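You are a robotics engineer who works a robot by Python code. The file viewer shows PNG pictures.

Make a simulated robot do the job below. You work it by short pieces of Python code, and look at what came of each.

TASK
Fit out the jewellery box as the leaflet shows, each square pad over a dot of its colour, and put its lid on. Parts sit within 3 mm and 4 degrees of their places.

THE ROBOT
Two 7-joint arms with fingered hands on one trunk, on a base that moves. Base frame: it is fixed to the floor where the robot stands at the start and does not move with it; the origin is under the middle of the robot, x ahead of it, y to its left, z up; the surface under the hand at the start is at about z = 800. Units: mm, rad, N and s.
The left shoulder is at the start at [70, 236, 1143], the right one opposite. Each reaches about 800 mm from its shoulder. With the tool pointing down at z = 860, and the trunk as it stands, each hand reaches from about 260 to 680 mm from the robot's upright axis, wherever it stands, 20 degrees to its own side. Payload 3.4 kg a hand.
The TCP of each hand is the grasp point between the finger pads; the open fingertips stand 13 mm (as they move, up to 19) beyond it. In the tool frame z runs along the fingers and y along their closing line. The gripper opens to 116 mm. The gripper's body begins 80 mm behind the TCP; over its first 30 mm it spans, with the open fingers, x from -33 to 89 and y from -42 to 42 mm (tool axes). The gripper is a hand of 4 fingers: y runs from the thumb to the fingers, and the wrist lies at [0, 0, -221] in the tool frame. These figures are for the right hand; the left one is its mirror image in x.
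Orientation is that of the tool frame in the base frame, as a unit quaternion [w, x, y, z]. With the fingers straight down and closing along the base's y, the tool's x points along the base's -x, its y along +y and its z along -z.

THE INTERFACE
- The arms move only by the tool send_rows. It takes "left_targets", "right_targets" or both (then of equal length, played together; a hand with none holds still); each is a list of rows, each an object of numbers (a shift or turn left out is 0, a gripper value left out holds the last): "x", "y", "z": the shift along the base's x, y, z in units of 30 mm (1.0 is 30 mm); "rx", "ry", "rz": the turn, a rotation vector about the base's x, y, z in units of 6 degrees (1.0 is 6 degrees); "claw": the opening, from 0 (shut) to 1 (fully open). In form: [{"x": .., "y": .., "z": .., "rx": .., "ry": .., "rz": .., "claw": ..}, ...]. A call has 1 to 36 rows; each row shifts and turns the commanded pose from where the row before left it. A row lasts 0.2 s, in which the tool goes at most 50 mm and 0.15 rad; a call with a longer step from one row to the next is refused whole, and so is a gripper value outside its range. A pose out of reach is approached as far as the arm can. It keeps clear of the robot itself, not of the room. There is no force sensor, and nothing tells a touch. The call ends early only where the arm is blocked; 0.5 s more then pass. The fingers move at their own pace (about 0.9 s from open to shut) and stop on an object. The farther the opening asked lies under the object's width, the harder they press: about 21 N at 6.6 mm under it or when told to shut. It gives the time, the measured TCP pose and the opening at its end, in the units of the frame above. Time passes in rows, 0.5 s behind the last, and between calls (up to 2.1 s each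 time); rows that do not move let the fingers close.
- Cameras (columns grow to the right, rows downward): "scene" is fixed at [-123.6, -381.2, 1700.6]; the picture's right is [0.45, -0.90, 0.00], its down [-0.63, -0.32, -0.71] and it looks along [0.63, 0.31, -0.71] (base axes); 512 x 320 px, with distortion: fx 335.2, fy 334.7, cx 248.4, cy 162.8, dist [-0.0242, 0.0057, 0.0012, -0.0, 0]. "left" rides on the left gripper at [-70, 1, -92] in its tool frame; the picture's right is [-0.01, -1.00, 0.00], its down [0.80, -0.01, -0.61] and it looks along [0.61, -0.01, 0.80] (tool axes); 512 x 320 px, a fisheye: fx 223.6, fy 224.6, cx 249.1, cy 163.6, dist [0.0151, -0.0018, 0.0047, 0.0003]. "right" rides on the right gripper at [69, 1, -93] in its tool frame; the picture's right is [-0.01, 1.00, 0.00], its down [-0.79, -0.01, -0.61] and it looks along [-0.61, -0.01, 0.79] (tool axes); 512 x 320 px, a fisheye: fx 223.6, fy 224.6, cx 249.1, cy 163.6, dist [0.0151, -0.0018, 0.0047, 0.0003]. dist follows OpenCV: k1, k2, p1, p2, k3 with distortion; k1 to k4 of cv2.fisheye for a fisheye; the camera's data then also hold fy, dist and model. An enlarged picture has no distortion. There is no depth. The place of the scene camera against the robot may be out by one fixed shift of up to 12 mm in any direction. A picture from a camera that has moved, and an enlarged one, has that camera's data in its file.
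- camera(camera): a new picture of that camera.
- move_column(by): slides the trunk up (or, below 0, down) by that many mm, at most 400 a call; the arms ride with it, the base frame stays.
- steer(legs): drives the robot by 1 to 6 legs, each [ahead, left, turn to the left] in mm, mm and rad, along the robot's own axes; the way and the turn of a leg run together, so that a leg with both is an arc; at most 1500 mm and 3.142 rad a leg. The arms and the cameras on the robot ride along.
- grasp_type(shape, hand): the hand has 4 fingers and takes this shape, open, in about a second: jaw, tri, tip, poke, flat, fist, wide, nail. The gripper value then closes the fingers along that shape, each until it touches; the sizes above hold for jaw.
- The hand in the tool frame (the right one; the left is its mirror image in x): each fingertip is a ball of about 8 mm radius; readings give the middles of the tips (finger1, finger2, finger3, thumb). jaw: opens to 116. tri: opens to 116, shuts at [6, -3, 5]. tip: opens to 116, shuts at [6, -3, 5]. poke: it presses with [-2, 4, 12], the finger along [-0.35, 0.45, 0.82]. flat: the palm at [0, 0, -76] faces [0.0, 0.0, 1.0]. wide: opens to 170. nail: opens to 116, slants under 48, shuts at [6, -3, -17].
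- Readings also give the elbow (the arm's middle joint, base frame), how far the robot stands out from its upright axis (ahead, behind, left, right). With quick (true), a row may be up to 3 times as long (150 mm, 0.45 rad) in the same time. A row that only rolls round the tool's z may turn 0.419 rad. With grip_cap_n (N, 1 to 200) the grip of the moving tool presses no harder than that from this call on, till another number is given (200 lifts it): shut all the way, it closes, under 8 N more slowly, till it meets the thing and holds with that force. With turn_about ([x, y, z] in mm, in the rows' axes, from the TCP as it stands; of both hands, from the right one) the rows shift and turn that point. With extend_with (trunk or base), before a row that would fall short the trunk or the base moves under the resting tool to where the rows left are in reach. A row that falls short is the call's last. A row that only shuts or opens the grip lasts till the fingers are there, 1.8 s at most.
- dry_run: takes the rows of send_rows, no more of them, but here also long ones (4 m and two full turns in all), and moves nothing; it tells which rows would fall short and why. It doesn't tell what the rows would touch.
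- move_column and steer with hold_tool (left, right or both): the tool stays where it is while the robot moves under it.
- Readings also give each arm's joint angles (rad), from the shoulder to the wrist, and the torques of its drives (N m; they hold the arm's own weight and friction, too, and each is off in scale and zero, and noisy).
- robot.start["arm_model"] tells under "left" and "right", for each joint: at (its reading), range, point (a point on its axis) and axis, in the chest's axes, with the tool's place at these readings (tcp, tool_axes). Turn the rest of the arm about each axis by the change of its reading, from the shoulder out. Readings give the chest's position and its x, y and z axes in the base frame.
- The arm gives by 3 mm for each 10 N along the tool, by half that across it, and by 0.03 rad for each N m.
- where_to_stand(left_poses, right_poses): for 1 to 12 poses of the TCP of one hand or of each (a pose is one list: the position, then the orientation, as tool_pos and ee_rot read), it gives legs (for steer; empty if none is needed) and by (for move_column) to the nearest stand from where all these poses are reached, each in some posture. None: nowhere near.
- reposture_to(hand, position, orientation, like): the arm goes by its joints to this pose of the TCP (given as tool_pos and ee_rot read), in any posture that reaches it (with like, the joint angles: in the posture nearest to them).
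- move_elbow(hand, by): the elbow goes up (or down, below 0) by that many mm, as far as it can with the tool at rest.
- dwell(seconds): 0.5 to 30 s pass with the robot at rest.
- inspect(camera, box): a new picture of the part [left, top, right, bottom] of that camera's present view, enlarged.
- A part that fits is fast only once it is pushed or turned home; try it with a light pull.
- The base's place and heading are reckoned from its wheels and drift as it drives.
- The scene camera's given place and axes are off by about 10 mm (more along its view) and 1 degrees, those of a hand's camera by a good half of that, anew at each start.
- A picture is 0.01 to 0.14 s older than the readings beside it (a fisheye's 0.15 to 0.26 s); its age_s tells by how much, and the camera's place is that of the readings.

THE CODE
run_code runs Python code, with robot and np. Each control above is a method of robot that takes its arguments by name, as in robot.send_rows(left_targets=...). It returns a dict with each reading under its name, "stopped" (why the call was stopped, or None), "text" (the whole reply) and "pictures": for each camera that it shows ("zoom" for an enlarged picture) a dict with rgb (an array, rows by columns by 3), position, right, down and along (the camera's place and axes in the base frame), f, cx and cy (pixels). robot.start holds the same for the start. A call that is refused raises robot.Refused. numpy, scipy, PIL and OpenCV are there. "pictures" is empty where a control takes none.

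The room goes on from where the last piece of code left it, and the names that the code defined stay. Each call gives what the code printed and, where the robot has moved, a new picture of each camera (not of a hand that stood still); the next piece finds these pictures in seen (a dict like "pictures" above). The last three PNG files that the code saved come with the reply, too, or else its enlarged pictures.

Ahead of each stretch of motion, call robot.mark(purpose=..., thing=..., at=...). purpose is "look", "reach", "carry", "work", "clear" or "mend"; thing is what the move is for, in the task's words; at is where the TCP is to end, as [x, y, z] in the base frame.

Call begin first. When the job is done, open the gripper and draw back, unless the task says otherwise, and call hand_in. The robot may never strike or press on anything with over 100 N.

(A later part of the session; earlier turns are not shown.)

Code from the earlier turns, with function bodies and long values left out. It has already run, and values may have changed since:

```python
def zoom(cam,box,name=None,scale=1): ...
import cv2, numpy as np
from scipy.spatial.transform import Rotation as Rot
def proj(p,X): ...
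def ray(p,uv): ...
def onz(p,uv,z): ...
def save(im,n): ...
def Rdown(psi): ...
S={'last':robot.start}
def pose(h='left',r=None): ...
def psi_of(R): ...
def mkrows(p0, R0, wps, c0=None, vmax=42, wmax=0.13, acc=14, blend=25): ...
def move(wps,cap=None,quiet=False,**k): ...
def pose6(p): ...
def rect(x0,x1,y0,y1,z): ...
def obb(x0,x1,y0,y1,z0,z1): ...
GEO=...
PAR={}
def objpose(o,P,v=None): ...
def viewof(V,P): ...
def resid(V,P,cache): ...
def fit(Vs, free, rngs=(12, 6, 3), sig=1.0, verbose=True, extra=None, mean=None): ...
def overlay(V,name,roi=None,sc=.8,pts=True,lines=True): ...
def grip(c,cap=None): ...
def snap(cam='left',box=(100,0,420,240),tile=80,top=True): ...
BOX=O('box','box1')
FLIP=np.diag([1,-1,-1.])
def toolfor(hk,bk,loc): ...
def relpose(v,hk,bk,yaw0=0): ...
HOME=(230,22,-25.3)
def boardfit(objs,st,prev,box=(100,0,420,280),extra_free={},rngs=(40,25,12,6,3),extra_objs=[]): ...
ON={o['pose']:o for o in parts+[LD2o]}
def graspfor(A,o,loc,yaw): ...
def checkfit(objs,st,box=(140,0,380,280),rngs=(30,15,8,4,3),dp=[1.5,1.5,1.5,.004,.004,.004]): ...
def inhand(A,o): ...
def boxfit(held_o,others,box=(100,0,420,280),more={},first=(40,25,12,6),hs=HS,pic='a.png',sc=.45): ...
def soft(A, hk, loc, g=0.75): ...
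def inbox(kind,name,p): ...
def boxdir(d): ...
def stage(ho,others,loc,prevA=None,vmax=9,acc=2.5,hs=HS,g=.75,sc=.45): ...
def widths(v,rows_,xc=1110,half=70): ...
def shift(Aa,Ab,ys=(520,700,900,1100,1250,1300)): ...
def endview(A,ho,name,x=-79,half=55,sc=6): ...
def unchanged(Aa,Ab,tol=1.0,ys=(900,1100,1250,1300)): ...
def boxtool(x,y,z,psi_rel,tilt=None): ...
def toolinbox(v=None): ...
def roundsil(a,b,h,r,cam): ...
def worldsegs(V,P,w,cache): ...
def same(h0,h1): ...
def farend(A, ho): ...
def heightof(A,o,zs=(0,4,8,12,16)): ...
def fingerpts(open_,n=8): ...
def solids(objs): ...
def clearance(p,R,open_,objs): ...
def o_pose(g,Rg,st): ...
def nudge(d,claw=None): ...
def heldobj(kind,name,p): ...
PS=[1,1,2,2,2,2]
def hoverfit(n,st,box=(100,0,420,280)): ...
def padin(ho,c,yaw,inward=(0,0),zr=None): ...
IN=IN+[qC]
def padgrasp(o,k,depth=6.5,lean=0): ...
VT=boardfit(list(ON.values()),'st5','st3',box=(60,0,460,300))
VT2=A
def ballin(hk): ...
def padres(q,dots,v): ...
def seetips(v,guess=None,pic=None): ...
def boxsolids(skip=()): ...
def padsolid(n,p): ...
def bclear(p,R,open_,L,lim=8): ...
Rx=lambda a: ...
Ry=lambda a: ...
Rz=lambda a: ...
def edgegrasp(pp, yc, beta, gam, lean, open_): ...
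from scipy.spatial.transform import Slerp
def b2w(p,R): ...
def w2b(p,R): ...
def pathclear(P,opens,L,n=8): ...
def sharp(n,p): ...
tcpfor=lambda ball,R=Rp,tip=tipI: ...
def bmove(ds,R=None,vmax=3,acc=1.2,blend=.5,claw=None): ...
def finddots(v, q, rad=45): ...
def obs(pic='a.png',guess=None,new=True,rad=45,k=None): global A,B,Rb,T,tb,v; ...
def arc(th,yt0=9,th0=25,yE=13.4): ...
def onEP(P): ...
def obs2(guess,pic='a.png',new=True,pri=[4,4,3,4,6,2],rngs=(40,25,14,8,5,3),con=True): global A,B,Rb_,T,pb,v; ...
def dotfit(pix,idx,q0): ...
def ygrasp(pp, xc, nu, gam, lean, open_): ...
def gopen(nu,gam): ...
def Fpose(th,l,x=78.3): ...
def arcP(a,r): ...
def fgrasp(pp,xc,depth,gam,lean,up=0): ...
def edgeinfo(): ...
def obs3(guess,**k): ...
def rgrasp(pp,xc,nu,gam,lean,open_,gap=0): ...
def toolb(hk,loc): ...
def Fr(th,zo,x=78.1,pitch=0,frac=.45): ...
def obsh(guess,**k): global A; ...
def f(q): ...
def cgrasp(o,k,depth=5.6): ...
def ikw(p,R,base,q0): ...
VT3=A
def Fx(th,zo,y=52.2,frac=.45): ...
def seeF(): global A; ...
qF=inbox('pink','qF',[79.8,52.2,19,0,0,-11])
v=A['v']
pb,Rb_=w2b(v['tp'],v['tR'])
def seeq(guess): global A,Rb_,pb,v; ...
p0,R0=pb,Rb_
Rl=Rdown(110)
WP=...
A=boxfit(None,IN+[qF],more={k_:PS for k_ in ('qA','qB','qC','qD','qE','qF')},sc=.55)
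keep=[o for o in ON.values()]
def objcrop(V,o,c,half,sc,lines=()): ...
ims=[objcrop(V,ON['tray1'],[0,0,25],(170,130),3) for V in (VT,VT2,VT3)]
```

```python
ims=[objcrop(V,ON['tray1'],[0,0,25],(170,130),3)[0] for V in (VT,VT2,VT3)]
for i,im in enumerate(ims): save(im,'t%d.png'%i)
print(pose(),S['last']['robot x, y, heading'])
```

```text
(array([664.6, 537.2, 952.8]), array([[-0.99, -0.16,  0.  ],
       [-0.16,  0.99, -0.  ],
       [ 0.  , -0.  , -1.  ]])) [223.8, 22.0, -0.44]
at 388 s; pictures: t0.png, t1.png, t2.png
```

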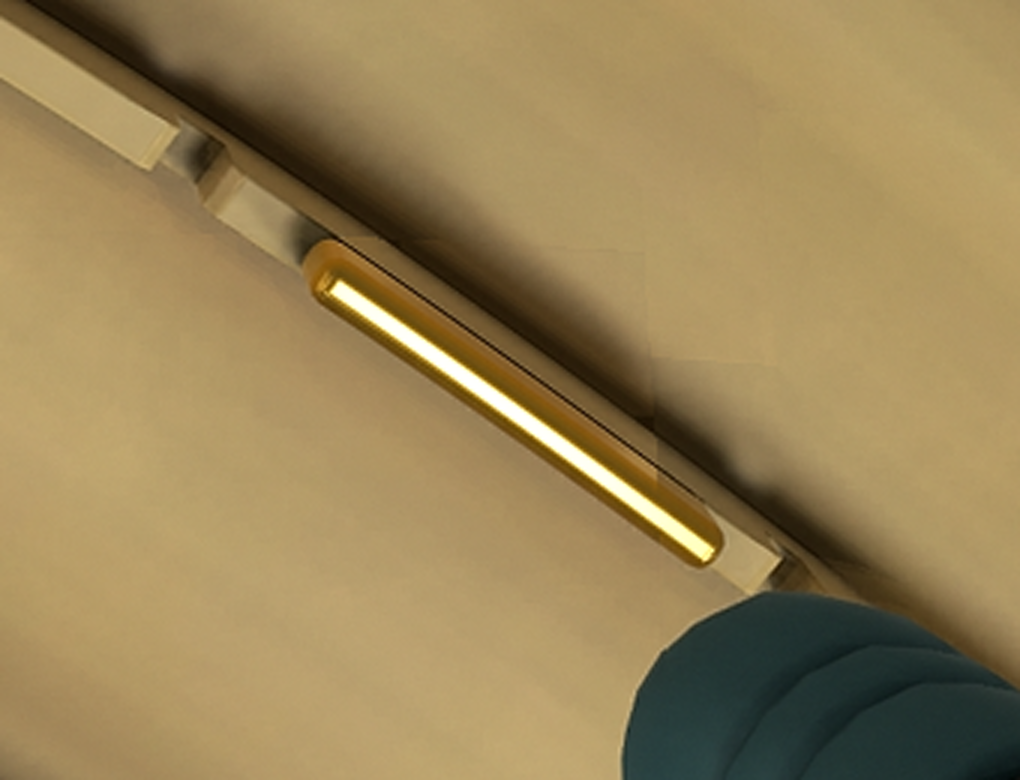

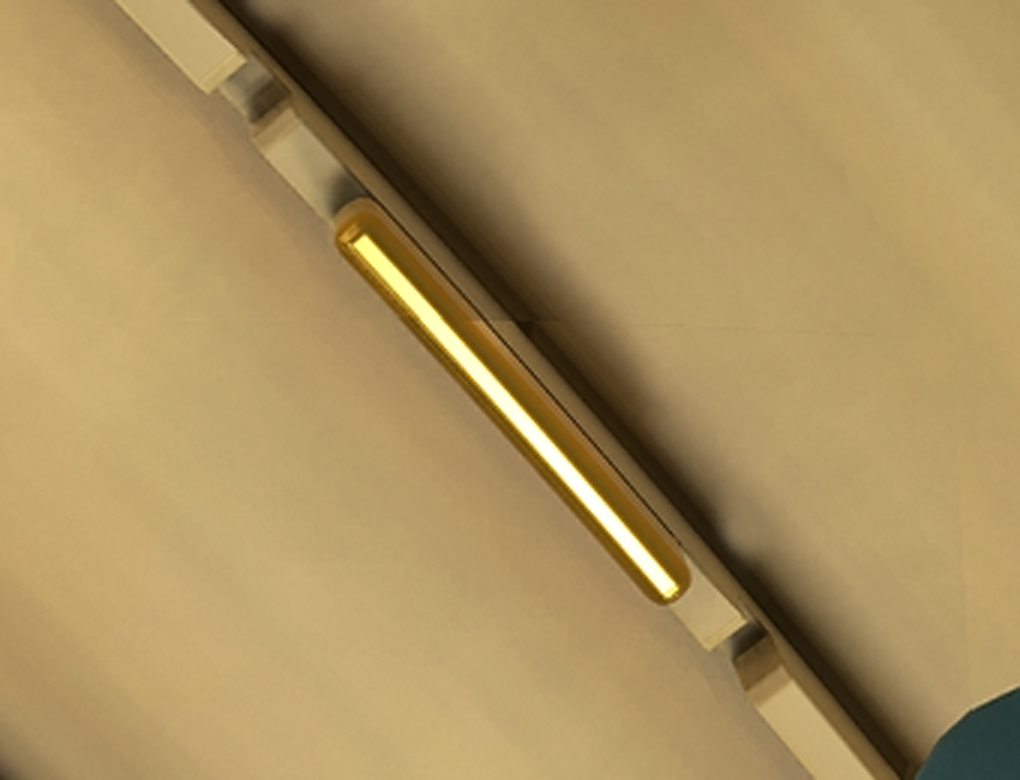

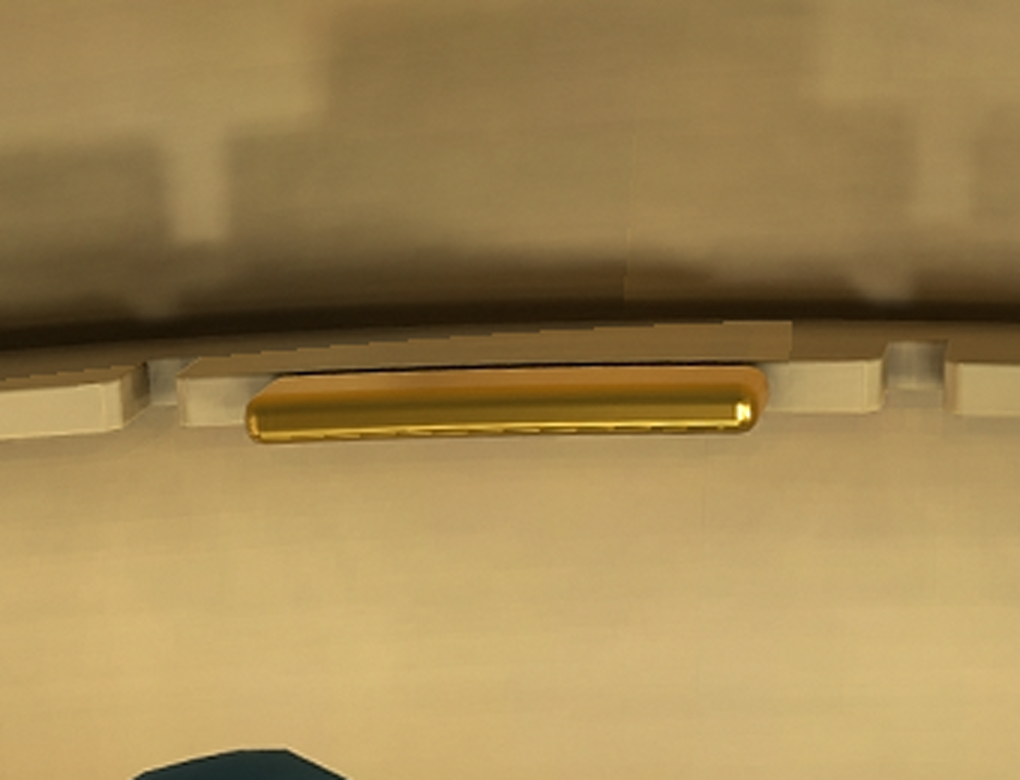

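```python
t,R=objpose(ON['tray1'],PAR)
org=[(1119,426),(1017,397),(758,368)];Ws=[viewof(V,PAR) for V in (VT,VT2,VT3)]
def tp_(i,uv): return (np.array(uv,float)+.5)/3-.5+org[i]
for z in (23,30,35,40):
    print(z,[np.round(R.T@(onz(Ws[i],tp_(i,uv),t[2]+z).ravel()-t),1) for i,uv in [(0,(333,286)),(0,(705,552)),(1,(356,237)),(1,(668,592)),(2,(258,428)),(2,(742,418))]])
print('notch')
for i,uv in [(1,(206,89)),(1,(240,58)),(1,(268,138)),(1,(303,108)),(1,(706,645)),(1,(742,615)),(1,(752,700)),(1,(787,668)),(2,(105,428)),(2,(105,383)),(2,(190,425)),(2,(190,378)),(2,(870,410)),(2,(870,361)),(2,(960,413)),(2,(960,364))]:
    print(i,uv,np.round(R.T@(onz(Ws[i],tp_(i,uv),t[2]+22.9).ravel()-t),1))
```

```text
23 [array([19.7,  1.6, 23. ]), array([-26.5,   1.6,  23. ]), array([20.7,  1.2, 23. ]), array([-25.9,   1.6,  23. ]), array([25.6,  2.9, 23. ]), array([-21.1,   3. ,  23. ])]
30 [array([21.3,  0.6, 30. ]), array([-23.6,   0.6,  30. ]), array([21.8,  0.4, 30. ]), array([-23.5,   0.8,  30. ]), array([23.4,  1.3, 30. ]), array([-22. ,   1.4,  30. ])]
35 [array([22.5, -0.1, 35. ]), array([-21.5,  -0.1,  35. ]), array([22.6, -0.2, 35. ]), array([-21.8,   0.2,  35. ]), array([21.9,  0.1, 35. ]), array([-22.6,   0.2,  35. ])]
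40 [array([23.7, -0.8, 40. ]), array([-19.4,  -0.8,  40. ]), array([23.4, -0.7, 40. ]), array([-20. ,  -0.4,  40. ]), array([20.3, -1.1, 40. ]), array([-23.2,  -1. ,  40. ])]
notch
1 (206, 89) [40.4  2.  22.9]
1 (240, 58) [40.6 -2.3 22.9]
1 (268, 138) [33.2  0.9 22.9]
1 (303, 108) [33.2 -3.3 22.9]
1 (706, 645) [-32.8   2.2  22.9]
1 (742, 615) [-32.5  -2.5  22.9]
1 (752, 700) [-40.4   2.2  22.9]
1 (787, 668) [-39.9  -2.6  22.9]
2 (105, 428) [41.3  2.1 22.9]
2 (105, 383) [40.8 -2.4 22.9]
2 (190, 425) [32.5  2.3 22.9]
2 (190, 378) [32.1 -2.4 22.9]
2 (870, 410) [-33.    2.2  22.9]
2 (870, 361) [-33.   -2.6  22.9]
2 (960, 413) [-41.4   2.3  22.9]
2 (960, 364) [-41.3  -2.4  22.9]
at 388 s; pictures: none, as the robot has not moved
```

```python
r=robot.camera(camera='scene');sc_=r['pictures']['scene'];save(cv2.resize(sc_['rgb'],None,fx=2.5,fy=2.5,interpolation=cv2.INTER_CUBIC),'a.png')
u=proj(sc_,np.array([[677,535,880.]]))[0];print(u)
z=zoom('scene',[u[0]-43,u[1]-27,u[0]+43,u[1]+27],'b.png',2);print(z['rgb'].shape,z['f'])
r=robot.camera(camera='right');save(cv2.resize(r['pictures']['right']['rgb'],None,fx=2,fy=2,interpolation=cv2.INTER_CUBIC),'c.png');print(pose('right'),S['last']['right_joint angles'])
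```

```text
[135.98 109.93]
(320, 512, 3) 1959.4
(array([ 296.4, -531.7, 1132.4]), array([[-0.86, -0.5 ,  0.  ],
       [-0.5 ,  0.86,  0.  ],
       [-0.  ,  0.  , -1.  ]])) [0.766, 2.009, -0.326, 1.88, -1.1, 1.909, 0.763]
at 388 s; pictures: a.png, b.png, c.png
```

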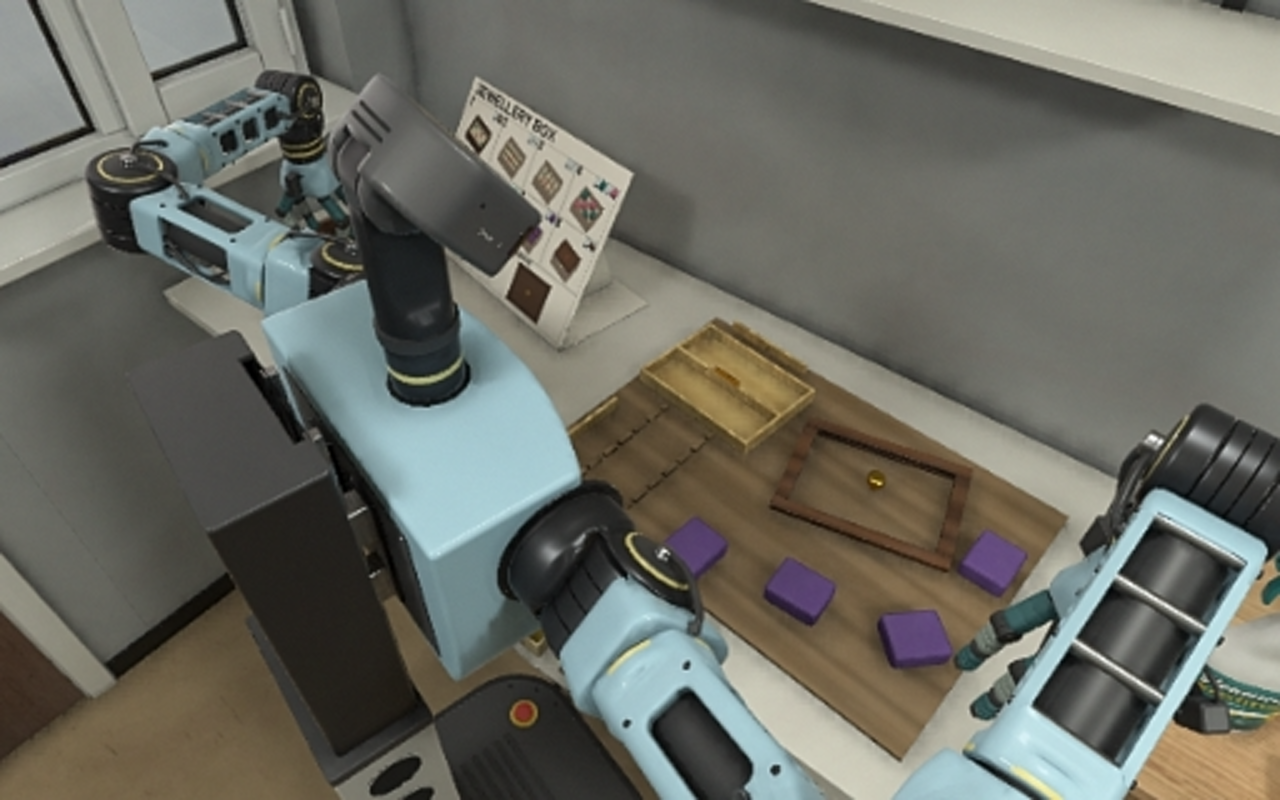

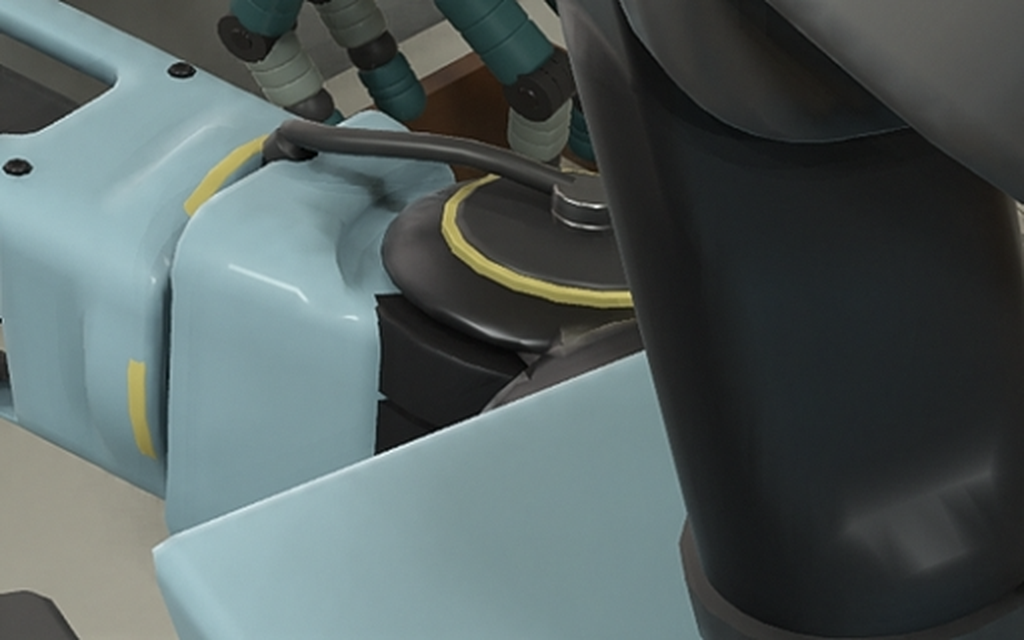

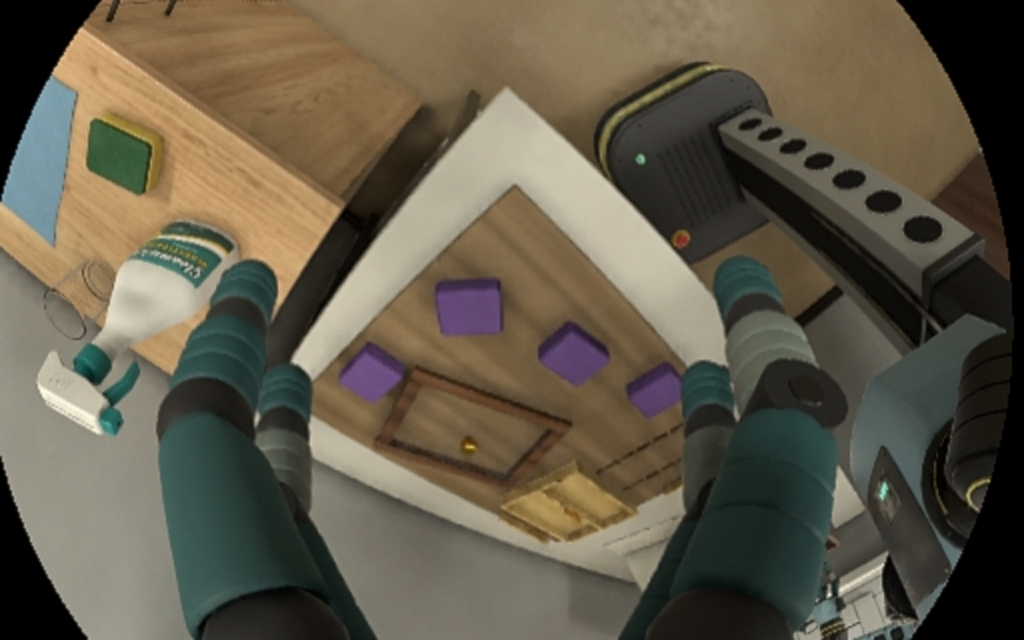

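```python
def g_tray2(d):
    a,b,h,w,t,hd,fl,nx,nw=d;a/=2;b/=2
    sg=rect(-a,a,-b,b,h)+rect(-a+w,a-w,-b+w,b-w,h)+rect(-a,a,-b,b,0)+[[(x,y,0),(x,y,h)] for x in (-a,a) for y in (-b,b)]
    for y in (-t/2,t/2):
        for s in (-1,1): sg+=[[(s*(a-w),y,hd),(s*(nx+5),y,hd)],[(s*25.5,y,hd),(s*(nx-5),y,hd)]]
    oc=[obb(-a,a,-b,-b+w,0,h),obb(-a,a,b-w,b,0,h),obb(-a,-a+w,-b,b,0,h),obb(a-w,a,-b,b,0,h),obb(-a,a,-b,b,0,fl),obb(-a,a,-t/2,t/2,0,hd),obb(-24,24,-2.7,2.7,hd,35)]
    return np.array(sg,float),oc
GEO['tray']=g_tray2;PAR['tray']=np.r_[PAR['tray'][:6],3,36.8,5.8]
t,R=objpose(ON['tray1'],PAR);Rg=Rdown(249.8)
g,Rg=o_pose(t+[0,0,33],Rg,'st4');print(g,psi_of(Rg))
print(ikw(g,Rg,HOME,np.array(S['last']['left_joint angles'])))
```

```text
[ 772.42 -106.36  843.27] 250.3362082916408
(array([ 1.34,  0.44, -1.47,  1.29, -1.77,  1.52,  0.95]), np.float64(0.0007683727161641509))
at 388 s; pictures: none, as the robot has not moved
```

```python
robot.mark(purpose='reach',thing='tray',at=[float(x) for x in g])
move([((655,300,975),Rdown(212),40/116),((680,50,950),Rdown(240),32/116),(g+[0,0,52],Rg,30/116)],cap=25)
robot.dwell(seconds=.5)
A=boardfit(list(ON.values()),'st8','st4')
overlay(A,'a.png',roi=(450,0,1850,1400),sc=.7,lines=False)
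```

```text
rows 19 err [-0.52  1.56  1.13] [-0.51 -0.08 -0.03]
left pos [ 771.9 -104.8  896.4] psi 250.30 tilt [ 0.08 -0.51] grip 29.9 stopped None
  q [1.306, 0.431, -1.239, 1.328, -1.861, 1.71, 0.927] elbow [656.9, 179.3, 1081.8] base [223.8, 22.0, -0.44] chest z 1141.7 t 392.8
 view n 466 med|r| 0.41 inl 0.97
  st8 [-1.01 -4.69 -1.07] +- [0.05 0.08 0.01]
  dp_96 [0.   0.   0.71 0.31 0.09 0.  ] +- [0.   0.   0.05 0.04 0.03 0.  ]
at 393 s; pictures: scene, left, a.png
```

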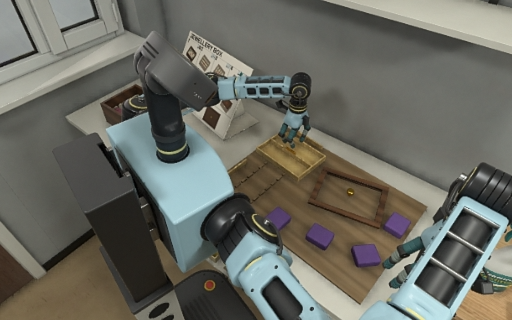

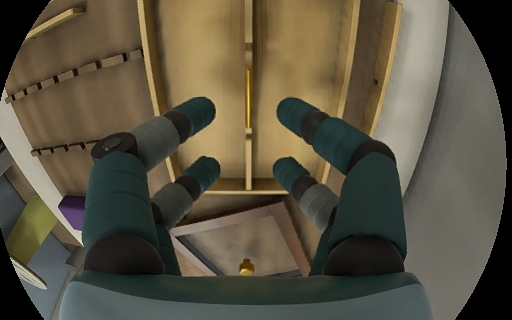

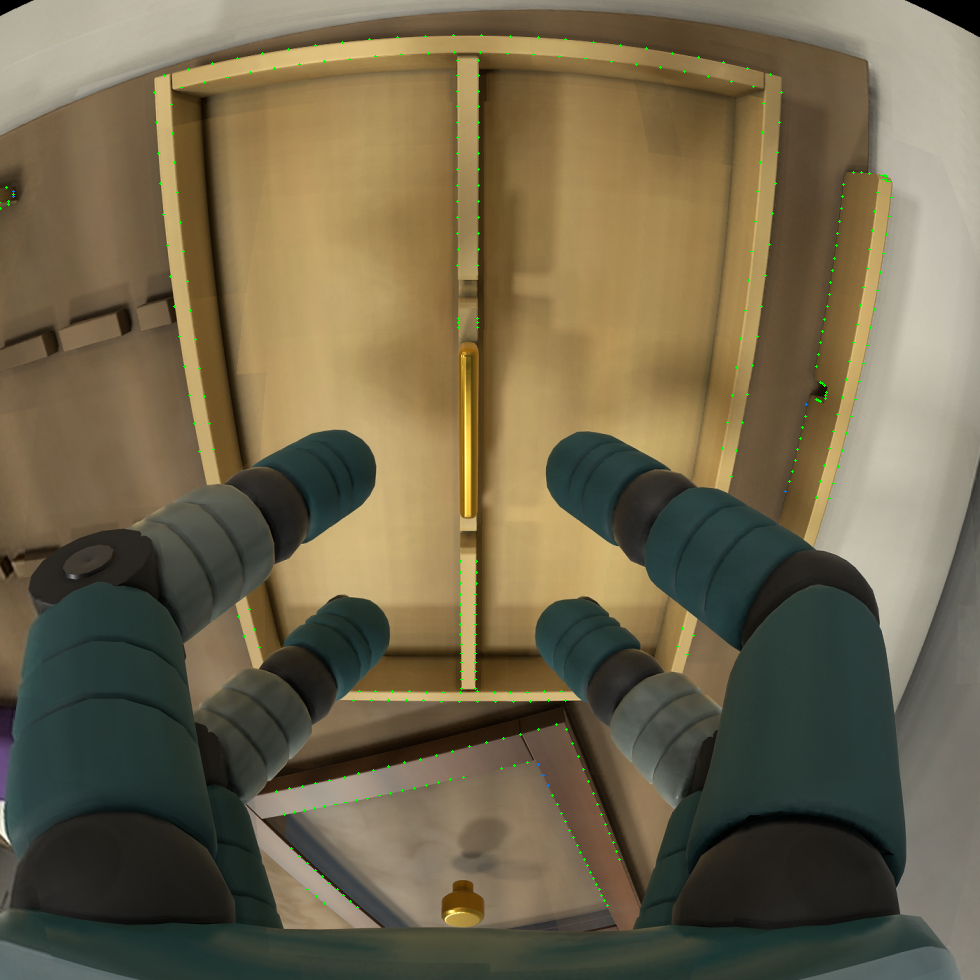

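```python
VT4=A
fit([A],{'tray1':[2,2,0,2],'tray':[.5,.5,.3,.3,.3,.3,0,0,0],A['dp']:[1,1,1.5,.004,.004,.004]},rngs=(6,4,3))
print(inhand(A,ON['tray1']))
L=[np.c_[np.full(8,x),np.linspace(-2.5,2.5,8),np.full(8,22.9)] for x in (-41.2,-32.4,32.4,41.2)]
im,o0=objcrop(A,ON['tray1'],[0,0,23],(110,230),2.5,L);save(im,'a.png')
L=[np.c_[np.linspace(-99.5,99.5,60),np.full(60,y),np.full(60,3)] for y in (-73.7,73.7)]+[np.c_[np.full(50,x),np.linspace(-73.7,73.7,50),np.full(50,3)] for x in (-99.5,99.5)]
im,o0=objcrop(A,ON['tray1'],[0,0,23],(470,520),1.2,L);save(im,'b.png')
im,o0=objcrop(A,ON['lid1'],[0,0,20],(80,70),5);save(im,'c.png');print(o0)
```

```text
view n 467 med|r| 0.33 inl 0.97
  tray1 [ 772.29 -108.29  806.     69.81] +- [0.09 0.1  0.   0.03]
  tray [208.87 157.09  22.88   4.74   4.93  22.98   3.    36.8    5.8 ] +- [0.3  0.23 0.22 0.07 0.07 0.3  0.   0.   0.  ]
  dp_96 [ 0.25 -0.26  0.91  0.44  0.21  0.03] +- [0.11 0.08 0.08 0.04 0.03 0.01]
[  -6.52    1.13  -87.03 -179.45   -0.1    -0.11]
(np.int64(1030), np.int64(1211))
at 393 s; pictures: a.png, b.png, c.png
```

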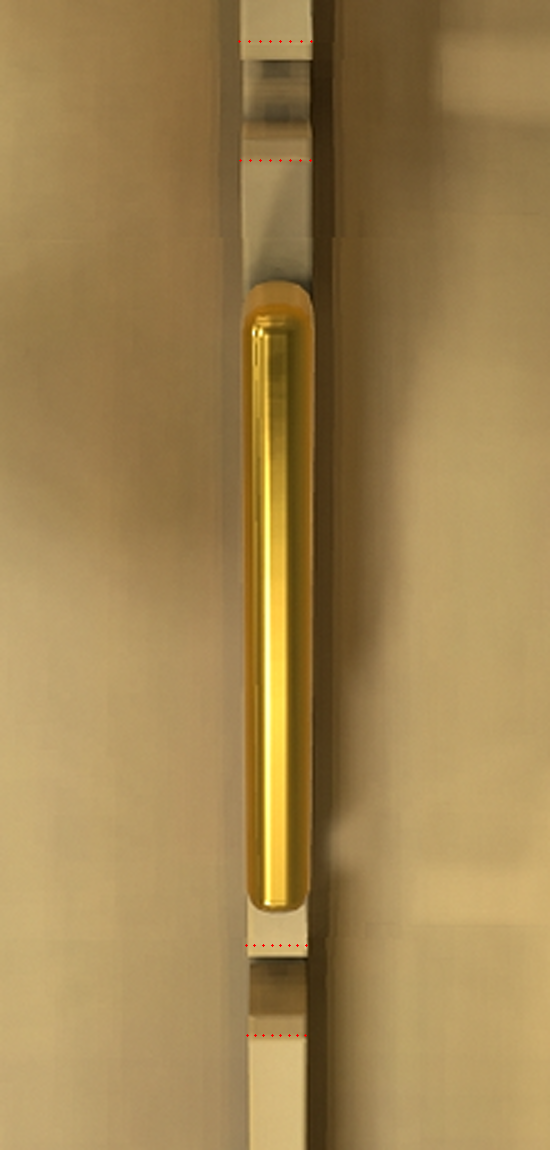

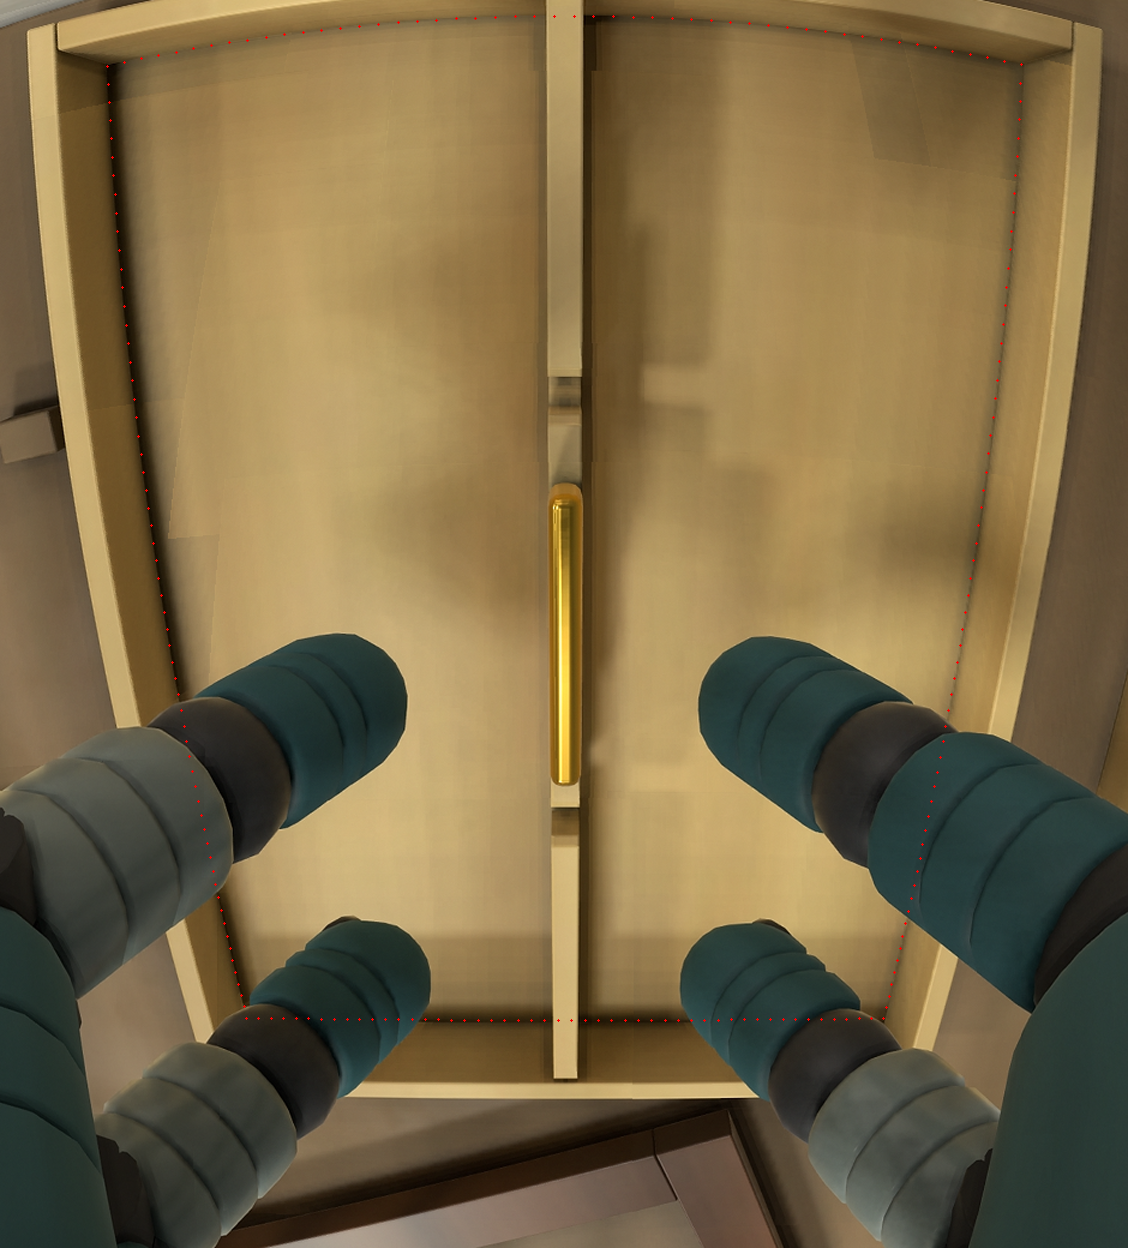

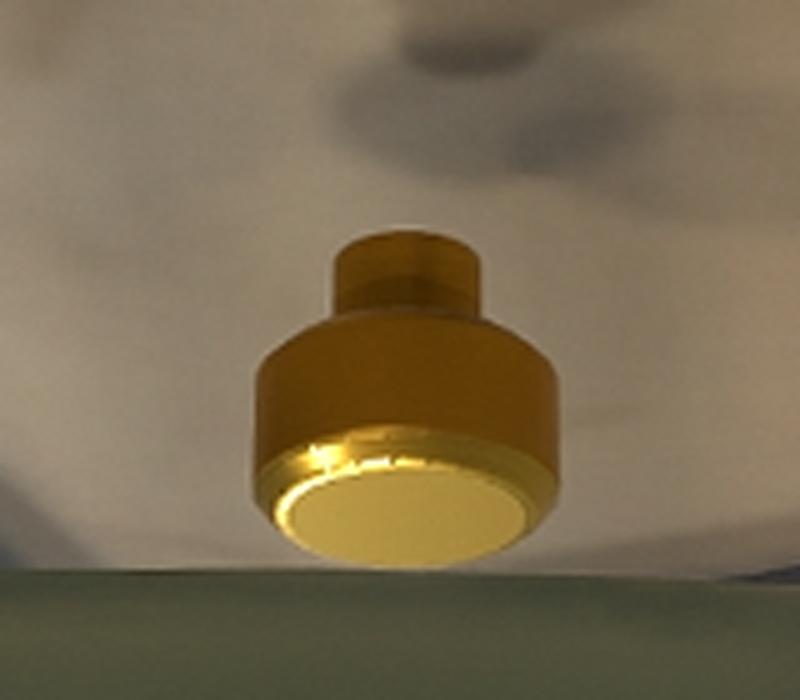

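```python
g,Rg=graspfor(A,ON['tray1'],[0,0,32.0],180);print(g,psi_of(Rg))
robot.mark(purpose='reach',thing='tray',at=[float(x) for x in g])
move([(g+[0,0,15],Rg,22/116),(g,Rg,20/116)],vmax=20,acc=7,blend=8,quiet=True)
grip(0,cap=20);robot.dwell(seconds=.5)
A=checkfit(list(ON.values()),'st8',box=(100,0,420,280),rngs=(14,8,4,3));print(inhand(A,ON['tray1']))
overlay(A,'a.png',roi=(450,0,1850,1400),sc=.6,lines=False)
```

```text
[775.16 -99.56 841.33] 250.84812103885378
rows 5 err [-0.76  0.76  0.67] [0.28 0.24 0.03]
grip 3.2 [[-18.9, 6.3, 4.4], [18.6, 7.1, 3.9], [19.3, -7.5, 4.0], [-19.6, -8.5, 4.3]] [774.3 -98.3 841.5]
 view n 329 med|r| 0.45 inl 0.88
  dp_98 [ 0.94  0.12  0.53  0.05  0.36 -0.17] +- [0.03 0.04 0.04 0.03 0.02 0.01]
[   1.04    0.55  -31.76 -179.83   -0.33   -0.23]
at 397 s; pictures: scene, left, a.png
```

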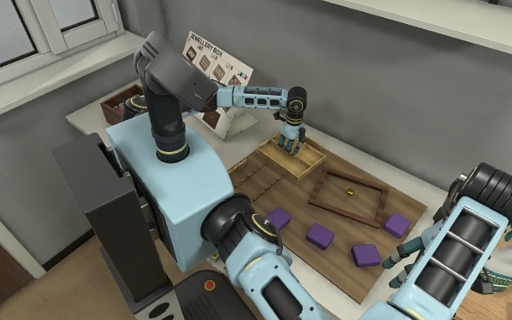

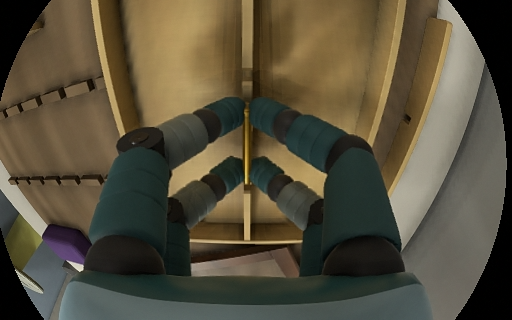

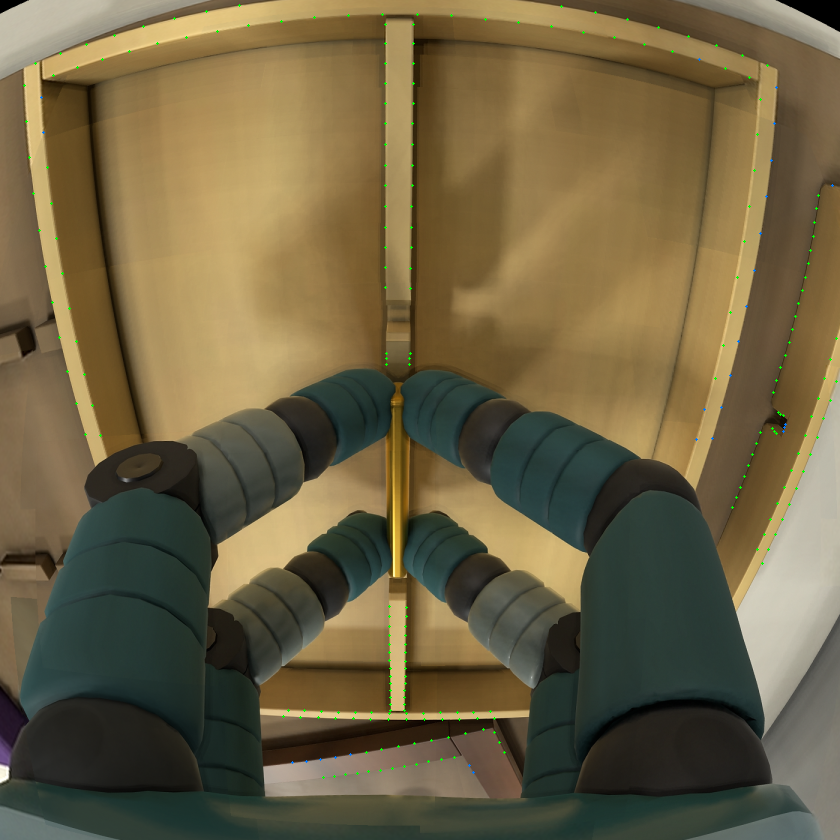

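```python
hT0=inhand(A,ON['tray1']);TR=heldobj('tray','hT',hT0);TRAY0=ON.pop('tray1')
robot.mark(purpose='carry',thing='tray',at=[677,535,889])
p,R=pose();move([(p+[0,0,30],R),(p+[-25,8,75],R)],vmax=20,acc=6,blend=12,quiet=True)
v=snap(box=(100,0,420,280));Ah=dict(v=v,objs=[TR]);fit([Ah],{'hT':[2,2,3,1.5,3,3]},rngs=(25,12,6,3));overlay(Ah,'a.png',roi=(450,0,1850,1400),sc=.6,lines=False)
```

```text
rows 7 err [ 1.1 -1.1 -2. ] [-0.07  0.09 -0.  ]
 view n 171 med|r| 0.34 inl 0.97
  hT [   0.72    0.6   -32.03 -179.77   -0.3    -0.46] +- [0.05 0.03 0.05 0.02 0.05 0.04]
at 399 s; pictures: scene, left, a.png
```

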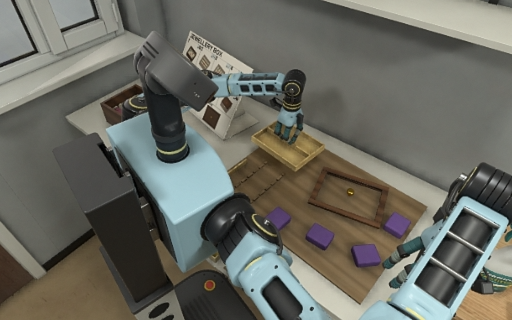

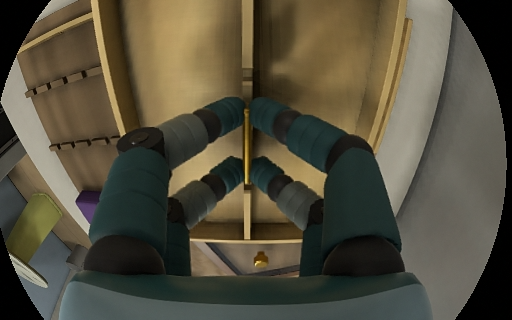

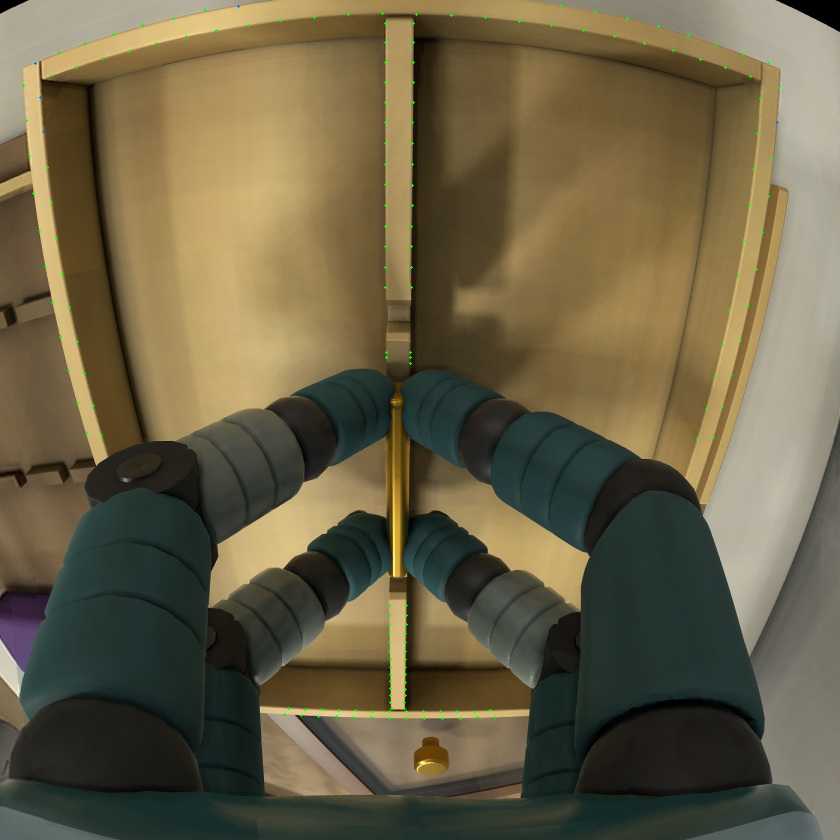

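```python
def trayloc(mx,my,z,roll,pitch,yaw=0):
    _,Rl=pose6([0,0,0,yaw,roll,pitch]);c=np.array([PAR['tray'][0]/2,-PAR['tray'][1]/2,0]);t=np.array([PAR['box'][0]-mx,-PAR['box'][1]+my,z])-Rl@c
    return [*t,yaw,roll,pitch]
gh,Rh=toolfor('hT','box1',trayloc(15,24,100,5,4));print(gh,psi_of(Rh))
wps=[((640,-30,950),Rdown(252)),((605,130,965),Rdown(255)),((625,400,968),Rh),(gh+[-2,-10,8],Rh),(gh,Rh)]
p,R=pose();rows=mkrows(p,R,wps,vmax=36,acc=8,blend=30);print(len(rows));print(robot.dry_run(left_targets=rows)['text'][:400])
```

```text
[655.26 530.02 958.82] 259.31287282747275
24
left hand would fall short: row 11 (row 11: joint 4 at its end (1 is at the shoulder); short by 12.0 mm and 0.0 rad; another posture of the arm reaches the last pose; with extend_with the robot looks for a place from which the rows are in reach)
left fingertips at the last pose, as now bent (base frame): [[651.0, 550.0, 954.0], [644.0, 512.0, 957.0], [658.0, 510.0, 956.0], [665.0, 547.0, 954.0]]
at 399 s; pictures: scene
```

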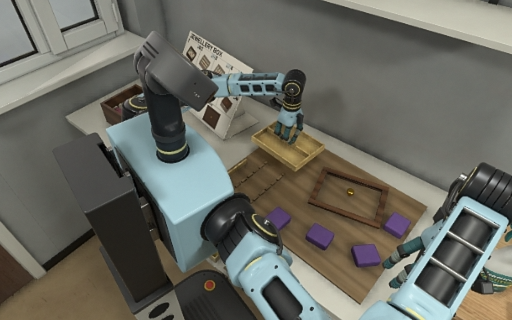

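```python
b0=onz(sc_,np.array([562,347])/2.5,809)[0];print(b0)
d=ray(sc_,np.array([633,173])/2.5)[0];e=np.array([.395,.919,0]);s=((b0-sc_['position'])@e)/(d@e);top=sc_['position']+s*d;print(top,np.degrees(np.arctan2(np.linalg.norm((top-b0)[:2]),top[2]-b0[2])))
up=(top-b0)/np.linalg.norm(top-b0);nl=np.cross(up,e);nl/=np.linalg.norm(nl);nl*=np.sign(-nl[0]);LEAF=(np.array([741,163,809.]),e,up,nl)
def leafdist(X):
    D=X-LEAF[0];a=D@LEAF[1];b=D@LEAF[2];c=D@LEAF[3];return np.sqrt(np.maximum(-a,0)**2+np.maximum(a-420,0)**2+np.maximum(b-300,0)**2+np.maximum(c,0)**2)
def rowposes(p,R,rows):
    out=[]
    for r in rows:
        p=p+30*np.array([r['x'],r['y'],r['z']]);R=Rot.from_rotvec(np.radians(6)*np.array([r['rx'],r['ry'],r['rz']])).as_matrix()@R;out.append((p,R))
    return out
def heldpts(hk,a,b,h):
    th,Rh_=pose6(PAR[hk]);X=np.array([(x,y,z) for x in np.linspace(-a/2,a/2,9) for y in np.linspace(-b/2,b/2,7) for z in (0,h)]);return (X@Rh_.T+th)@FLIP
Rm=Rz(-12)@Rh if np.allclose(Rz(90)[0,0],0) else Rz(np.radians(-12))@Rh
wps=[((665,-10,955),Rdown(249)),((645,130,968),Rm),((650,300,970),Rm),((640,440,968),Rh),(gh+[-2,-10,8],Rh),(gh,Rh)]
rows=mkrows(p,R,wps,vmax=36,acc=8,blend=30);X=heldpts('hT',209,157,23)
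print([round(leafdist(X@R_.T+p_).min()) for p_,R_ in rowposes(p,R,rows)]);print([round((X@R_.T+p_)[:,2].min()) for p_,R_ in rowposes(p,R,rows)]);print(robot.dry_run(left_targets=rows)['text'][:300])
```

```text
[751.3 161.4 809. ]
[ 887.6   102.81 1067.6 ] 29.84314287278944
[118, 114, 106, 97, 85, 64, 41, 35, 49, 62, 73, 85, 96, 107, 122, 131, 140, 149, 157, 164, 168, 170, 168]
[884, 889, 897, 906, 917, 924, 923, 923, 922, 922, 922, 923, 923, 923, 923, 923, 922, 922, 921, 921, 919, 917, 913]
every row is in reach
left fingertips at the last pose, as now bent (base frame): [[651.0, 550.0, 954.0], [644.0, 512.0, 957.0], [658.0, 509.0, 956.0], [666.0, 547.0, 954.0]]
at 399 s; pictures: scene
```

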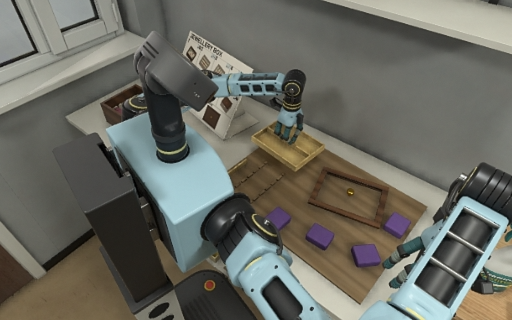

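```python
move(wps,vmax=36,acc=8,blend=30);robot.dwell(seconds=.5)
HT=[1.5,1.5,2,1,2,2]
A=boxfit(TR,[],hs=HT,sc=.7);print(relpose(A['v'],'hT','box1'))
```

```text
rows 23 err [ 0.24  0.68 -0.62] [ 0.41 -0.1  -0.25]
left pos [655.5 530.7 958.2] psi 259.06 tilt [-5.92 -3.24] grip 3.6 stopped None
  q [1.143, 2.182, -1.323, 1.581, -1.288, 1.573, -0.342] elbow [379.6, 469.6, 1205.6] base [223.8, 22.0, -0.44] chest z 1143.0 t 404.3
 view n 190 med|r| 0.34 inl 0.98
  box1 [677.16 533.37 812.86  79.09  -0.01   0.34] +- [0.55 0.32 0.7  0.26 0.4  0.35]
  hT [   0.55    0.9   -31.94 -179.96   -0.51   -0.67] +- [0.05 0.03 0.05 0.02 0.05 0.04]
[-10.36  22.74 113.53  -0.05   4.71   3.31]
at 405 s; pictures: scene, left, a.png
```

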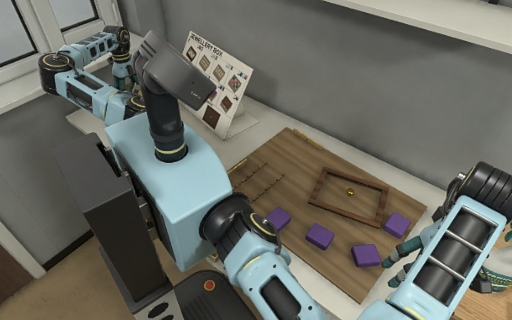

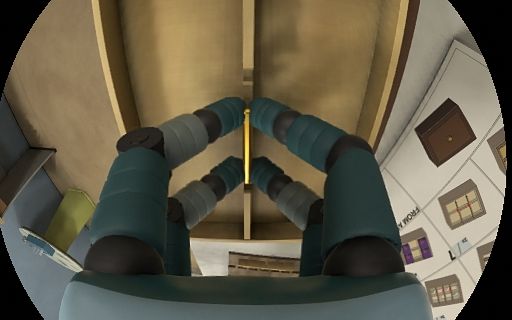

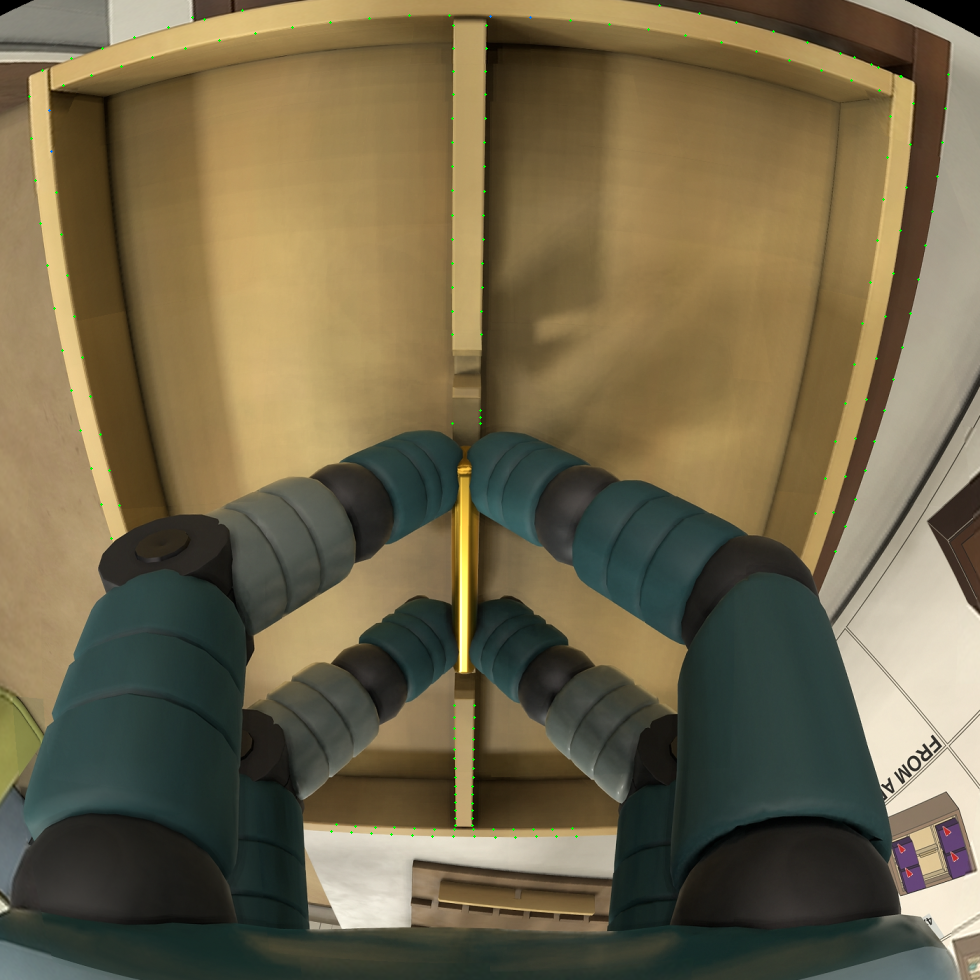

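```python
overlay(A,'a.png',roi=(1350,0,1900,900),sc=1.5);overlay(A,'b.png',roi=(550,0,1450,200),sc=1.5)
print(np.bincount(A['obs']['ob']));print(A['obs']['idx'][A['obs']['ob']==0],np.round(resid(A,PAR,{})[A['obs']['ob']==0],1))
```

```text
[ 20 170]
[3 3 3 4 4 4 4 4 4 4 4 4 4 4 4 4 4 4 4 5] [-0.9 -0.   1.1  0.   0.1  0.  -0.1 -0.1 -0.  -0.   0.   0.1  0.1  0.2  0.3  0.4 -0.2 -0.2 -0.6 -0. ]
at 405 s; pictures: a.png, b.png
```

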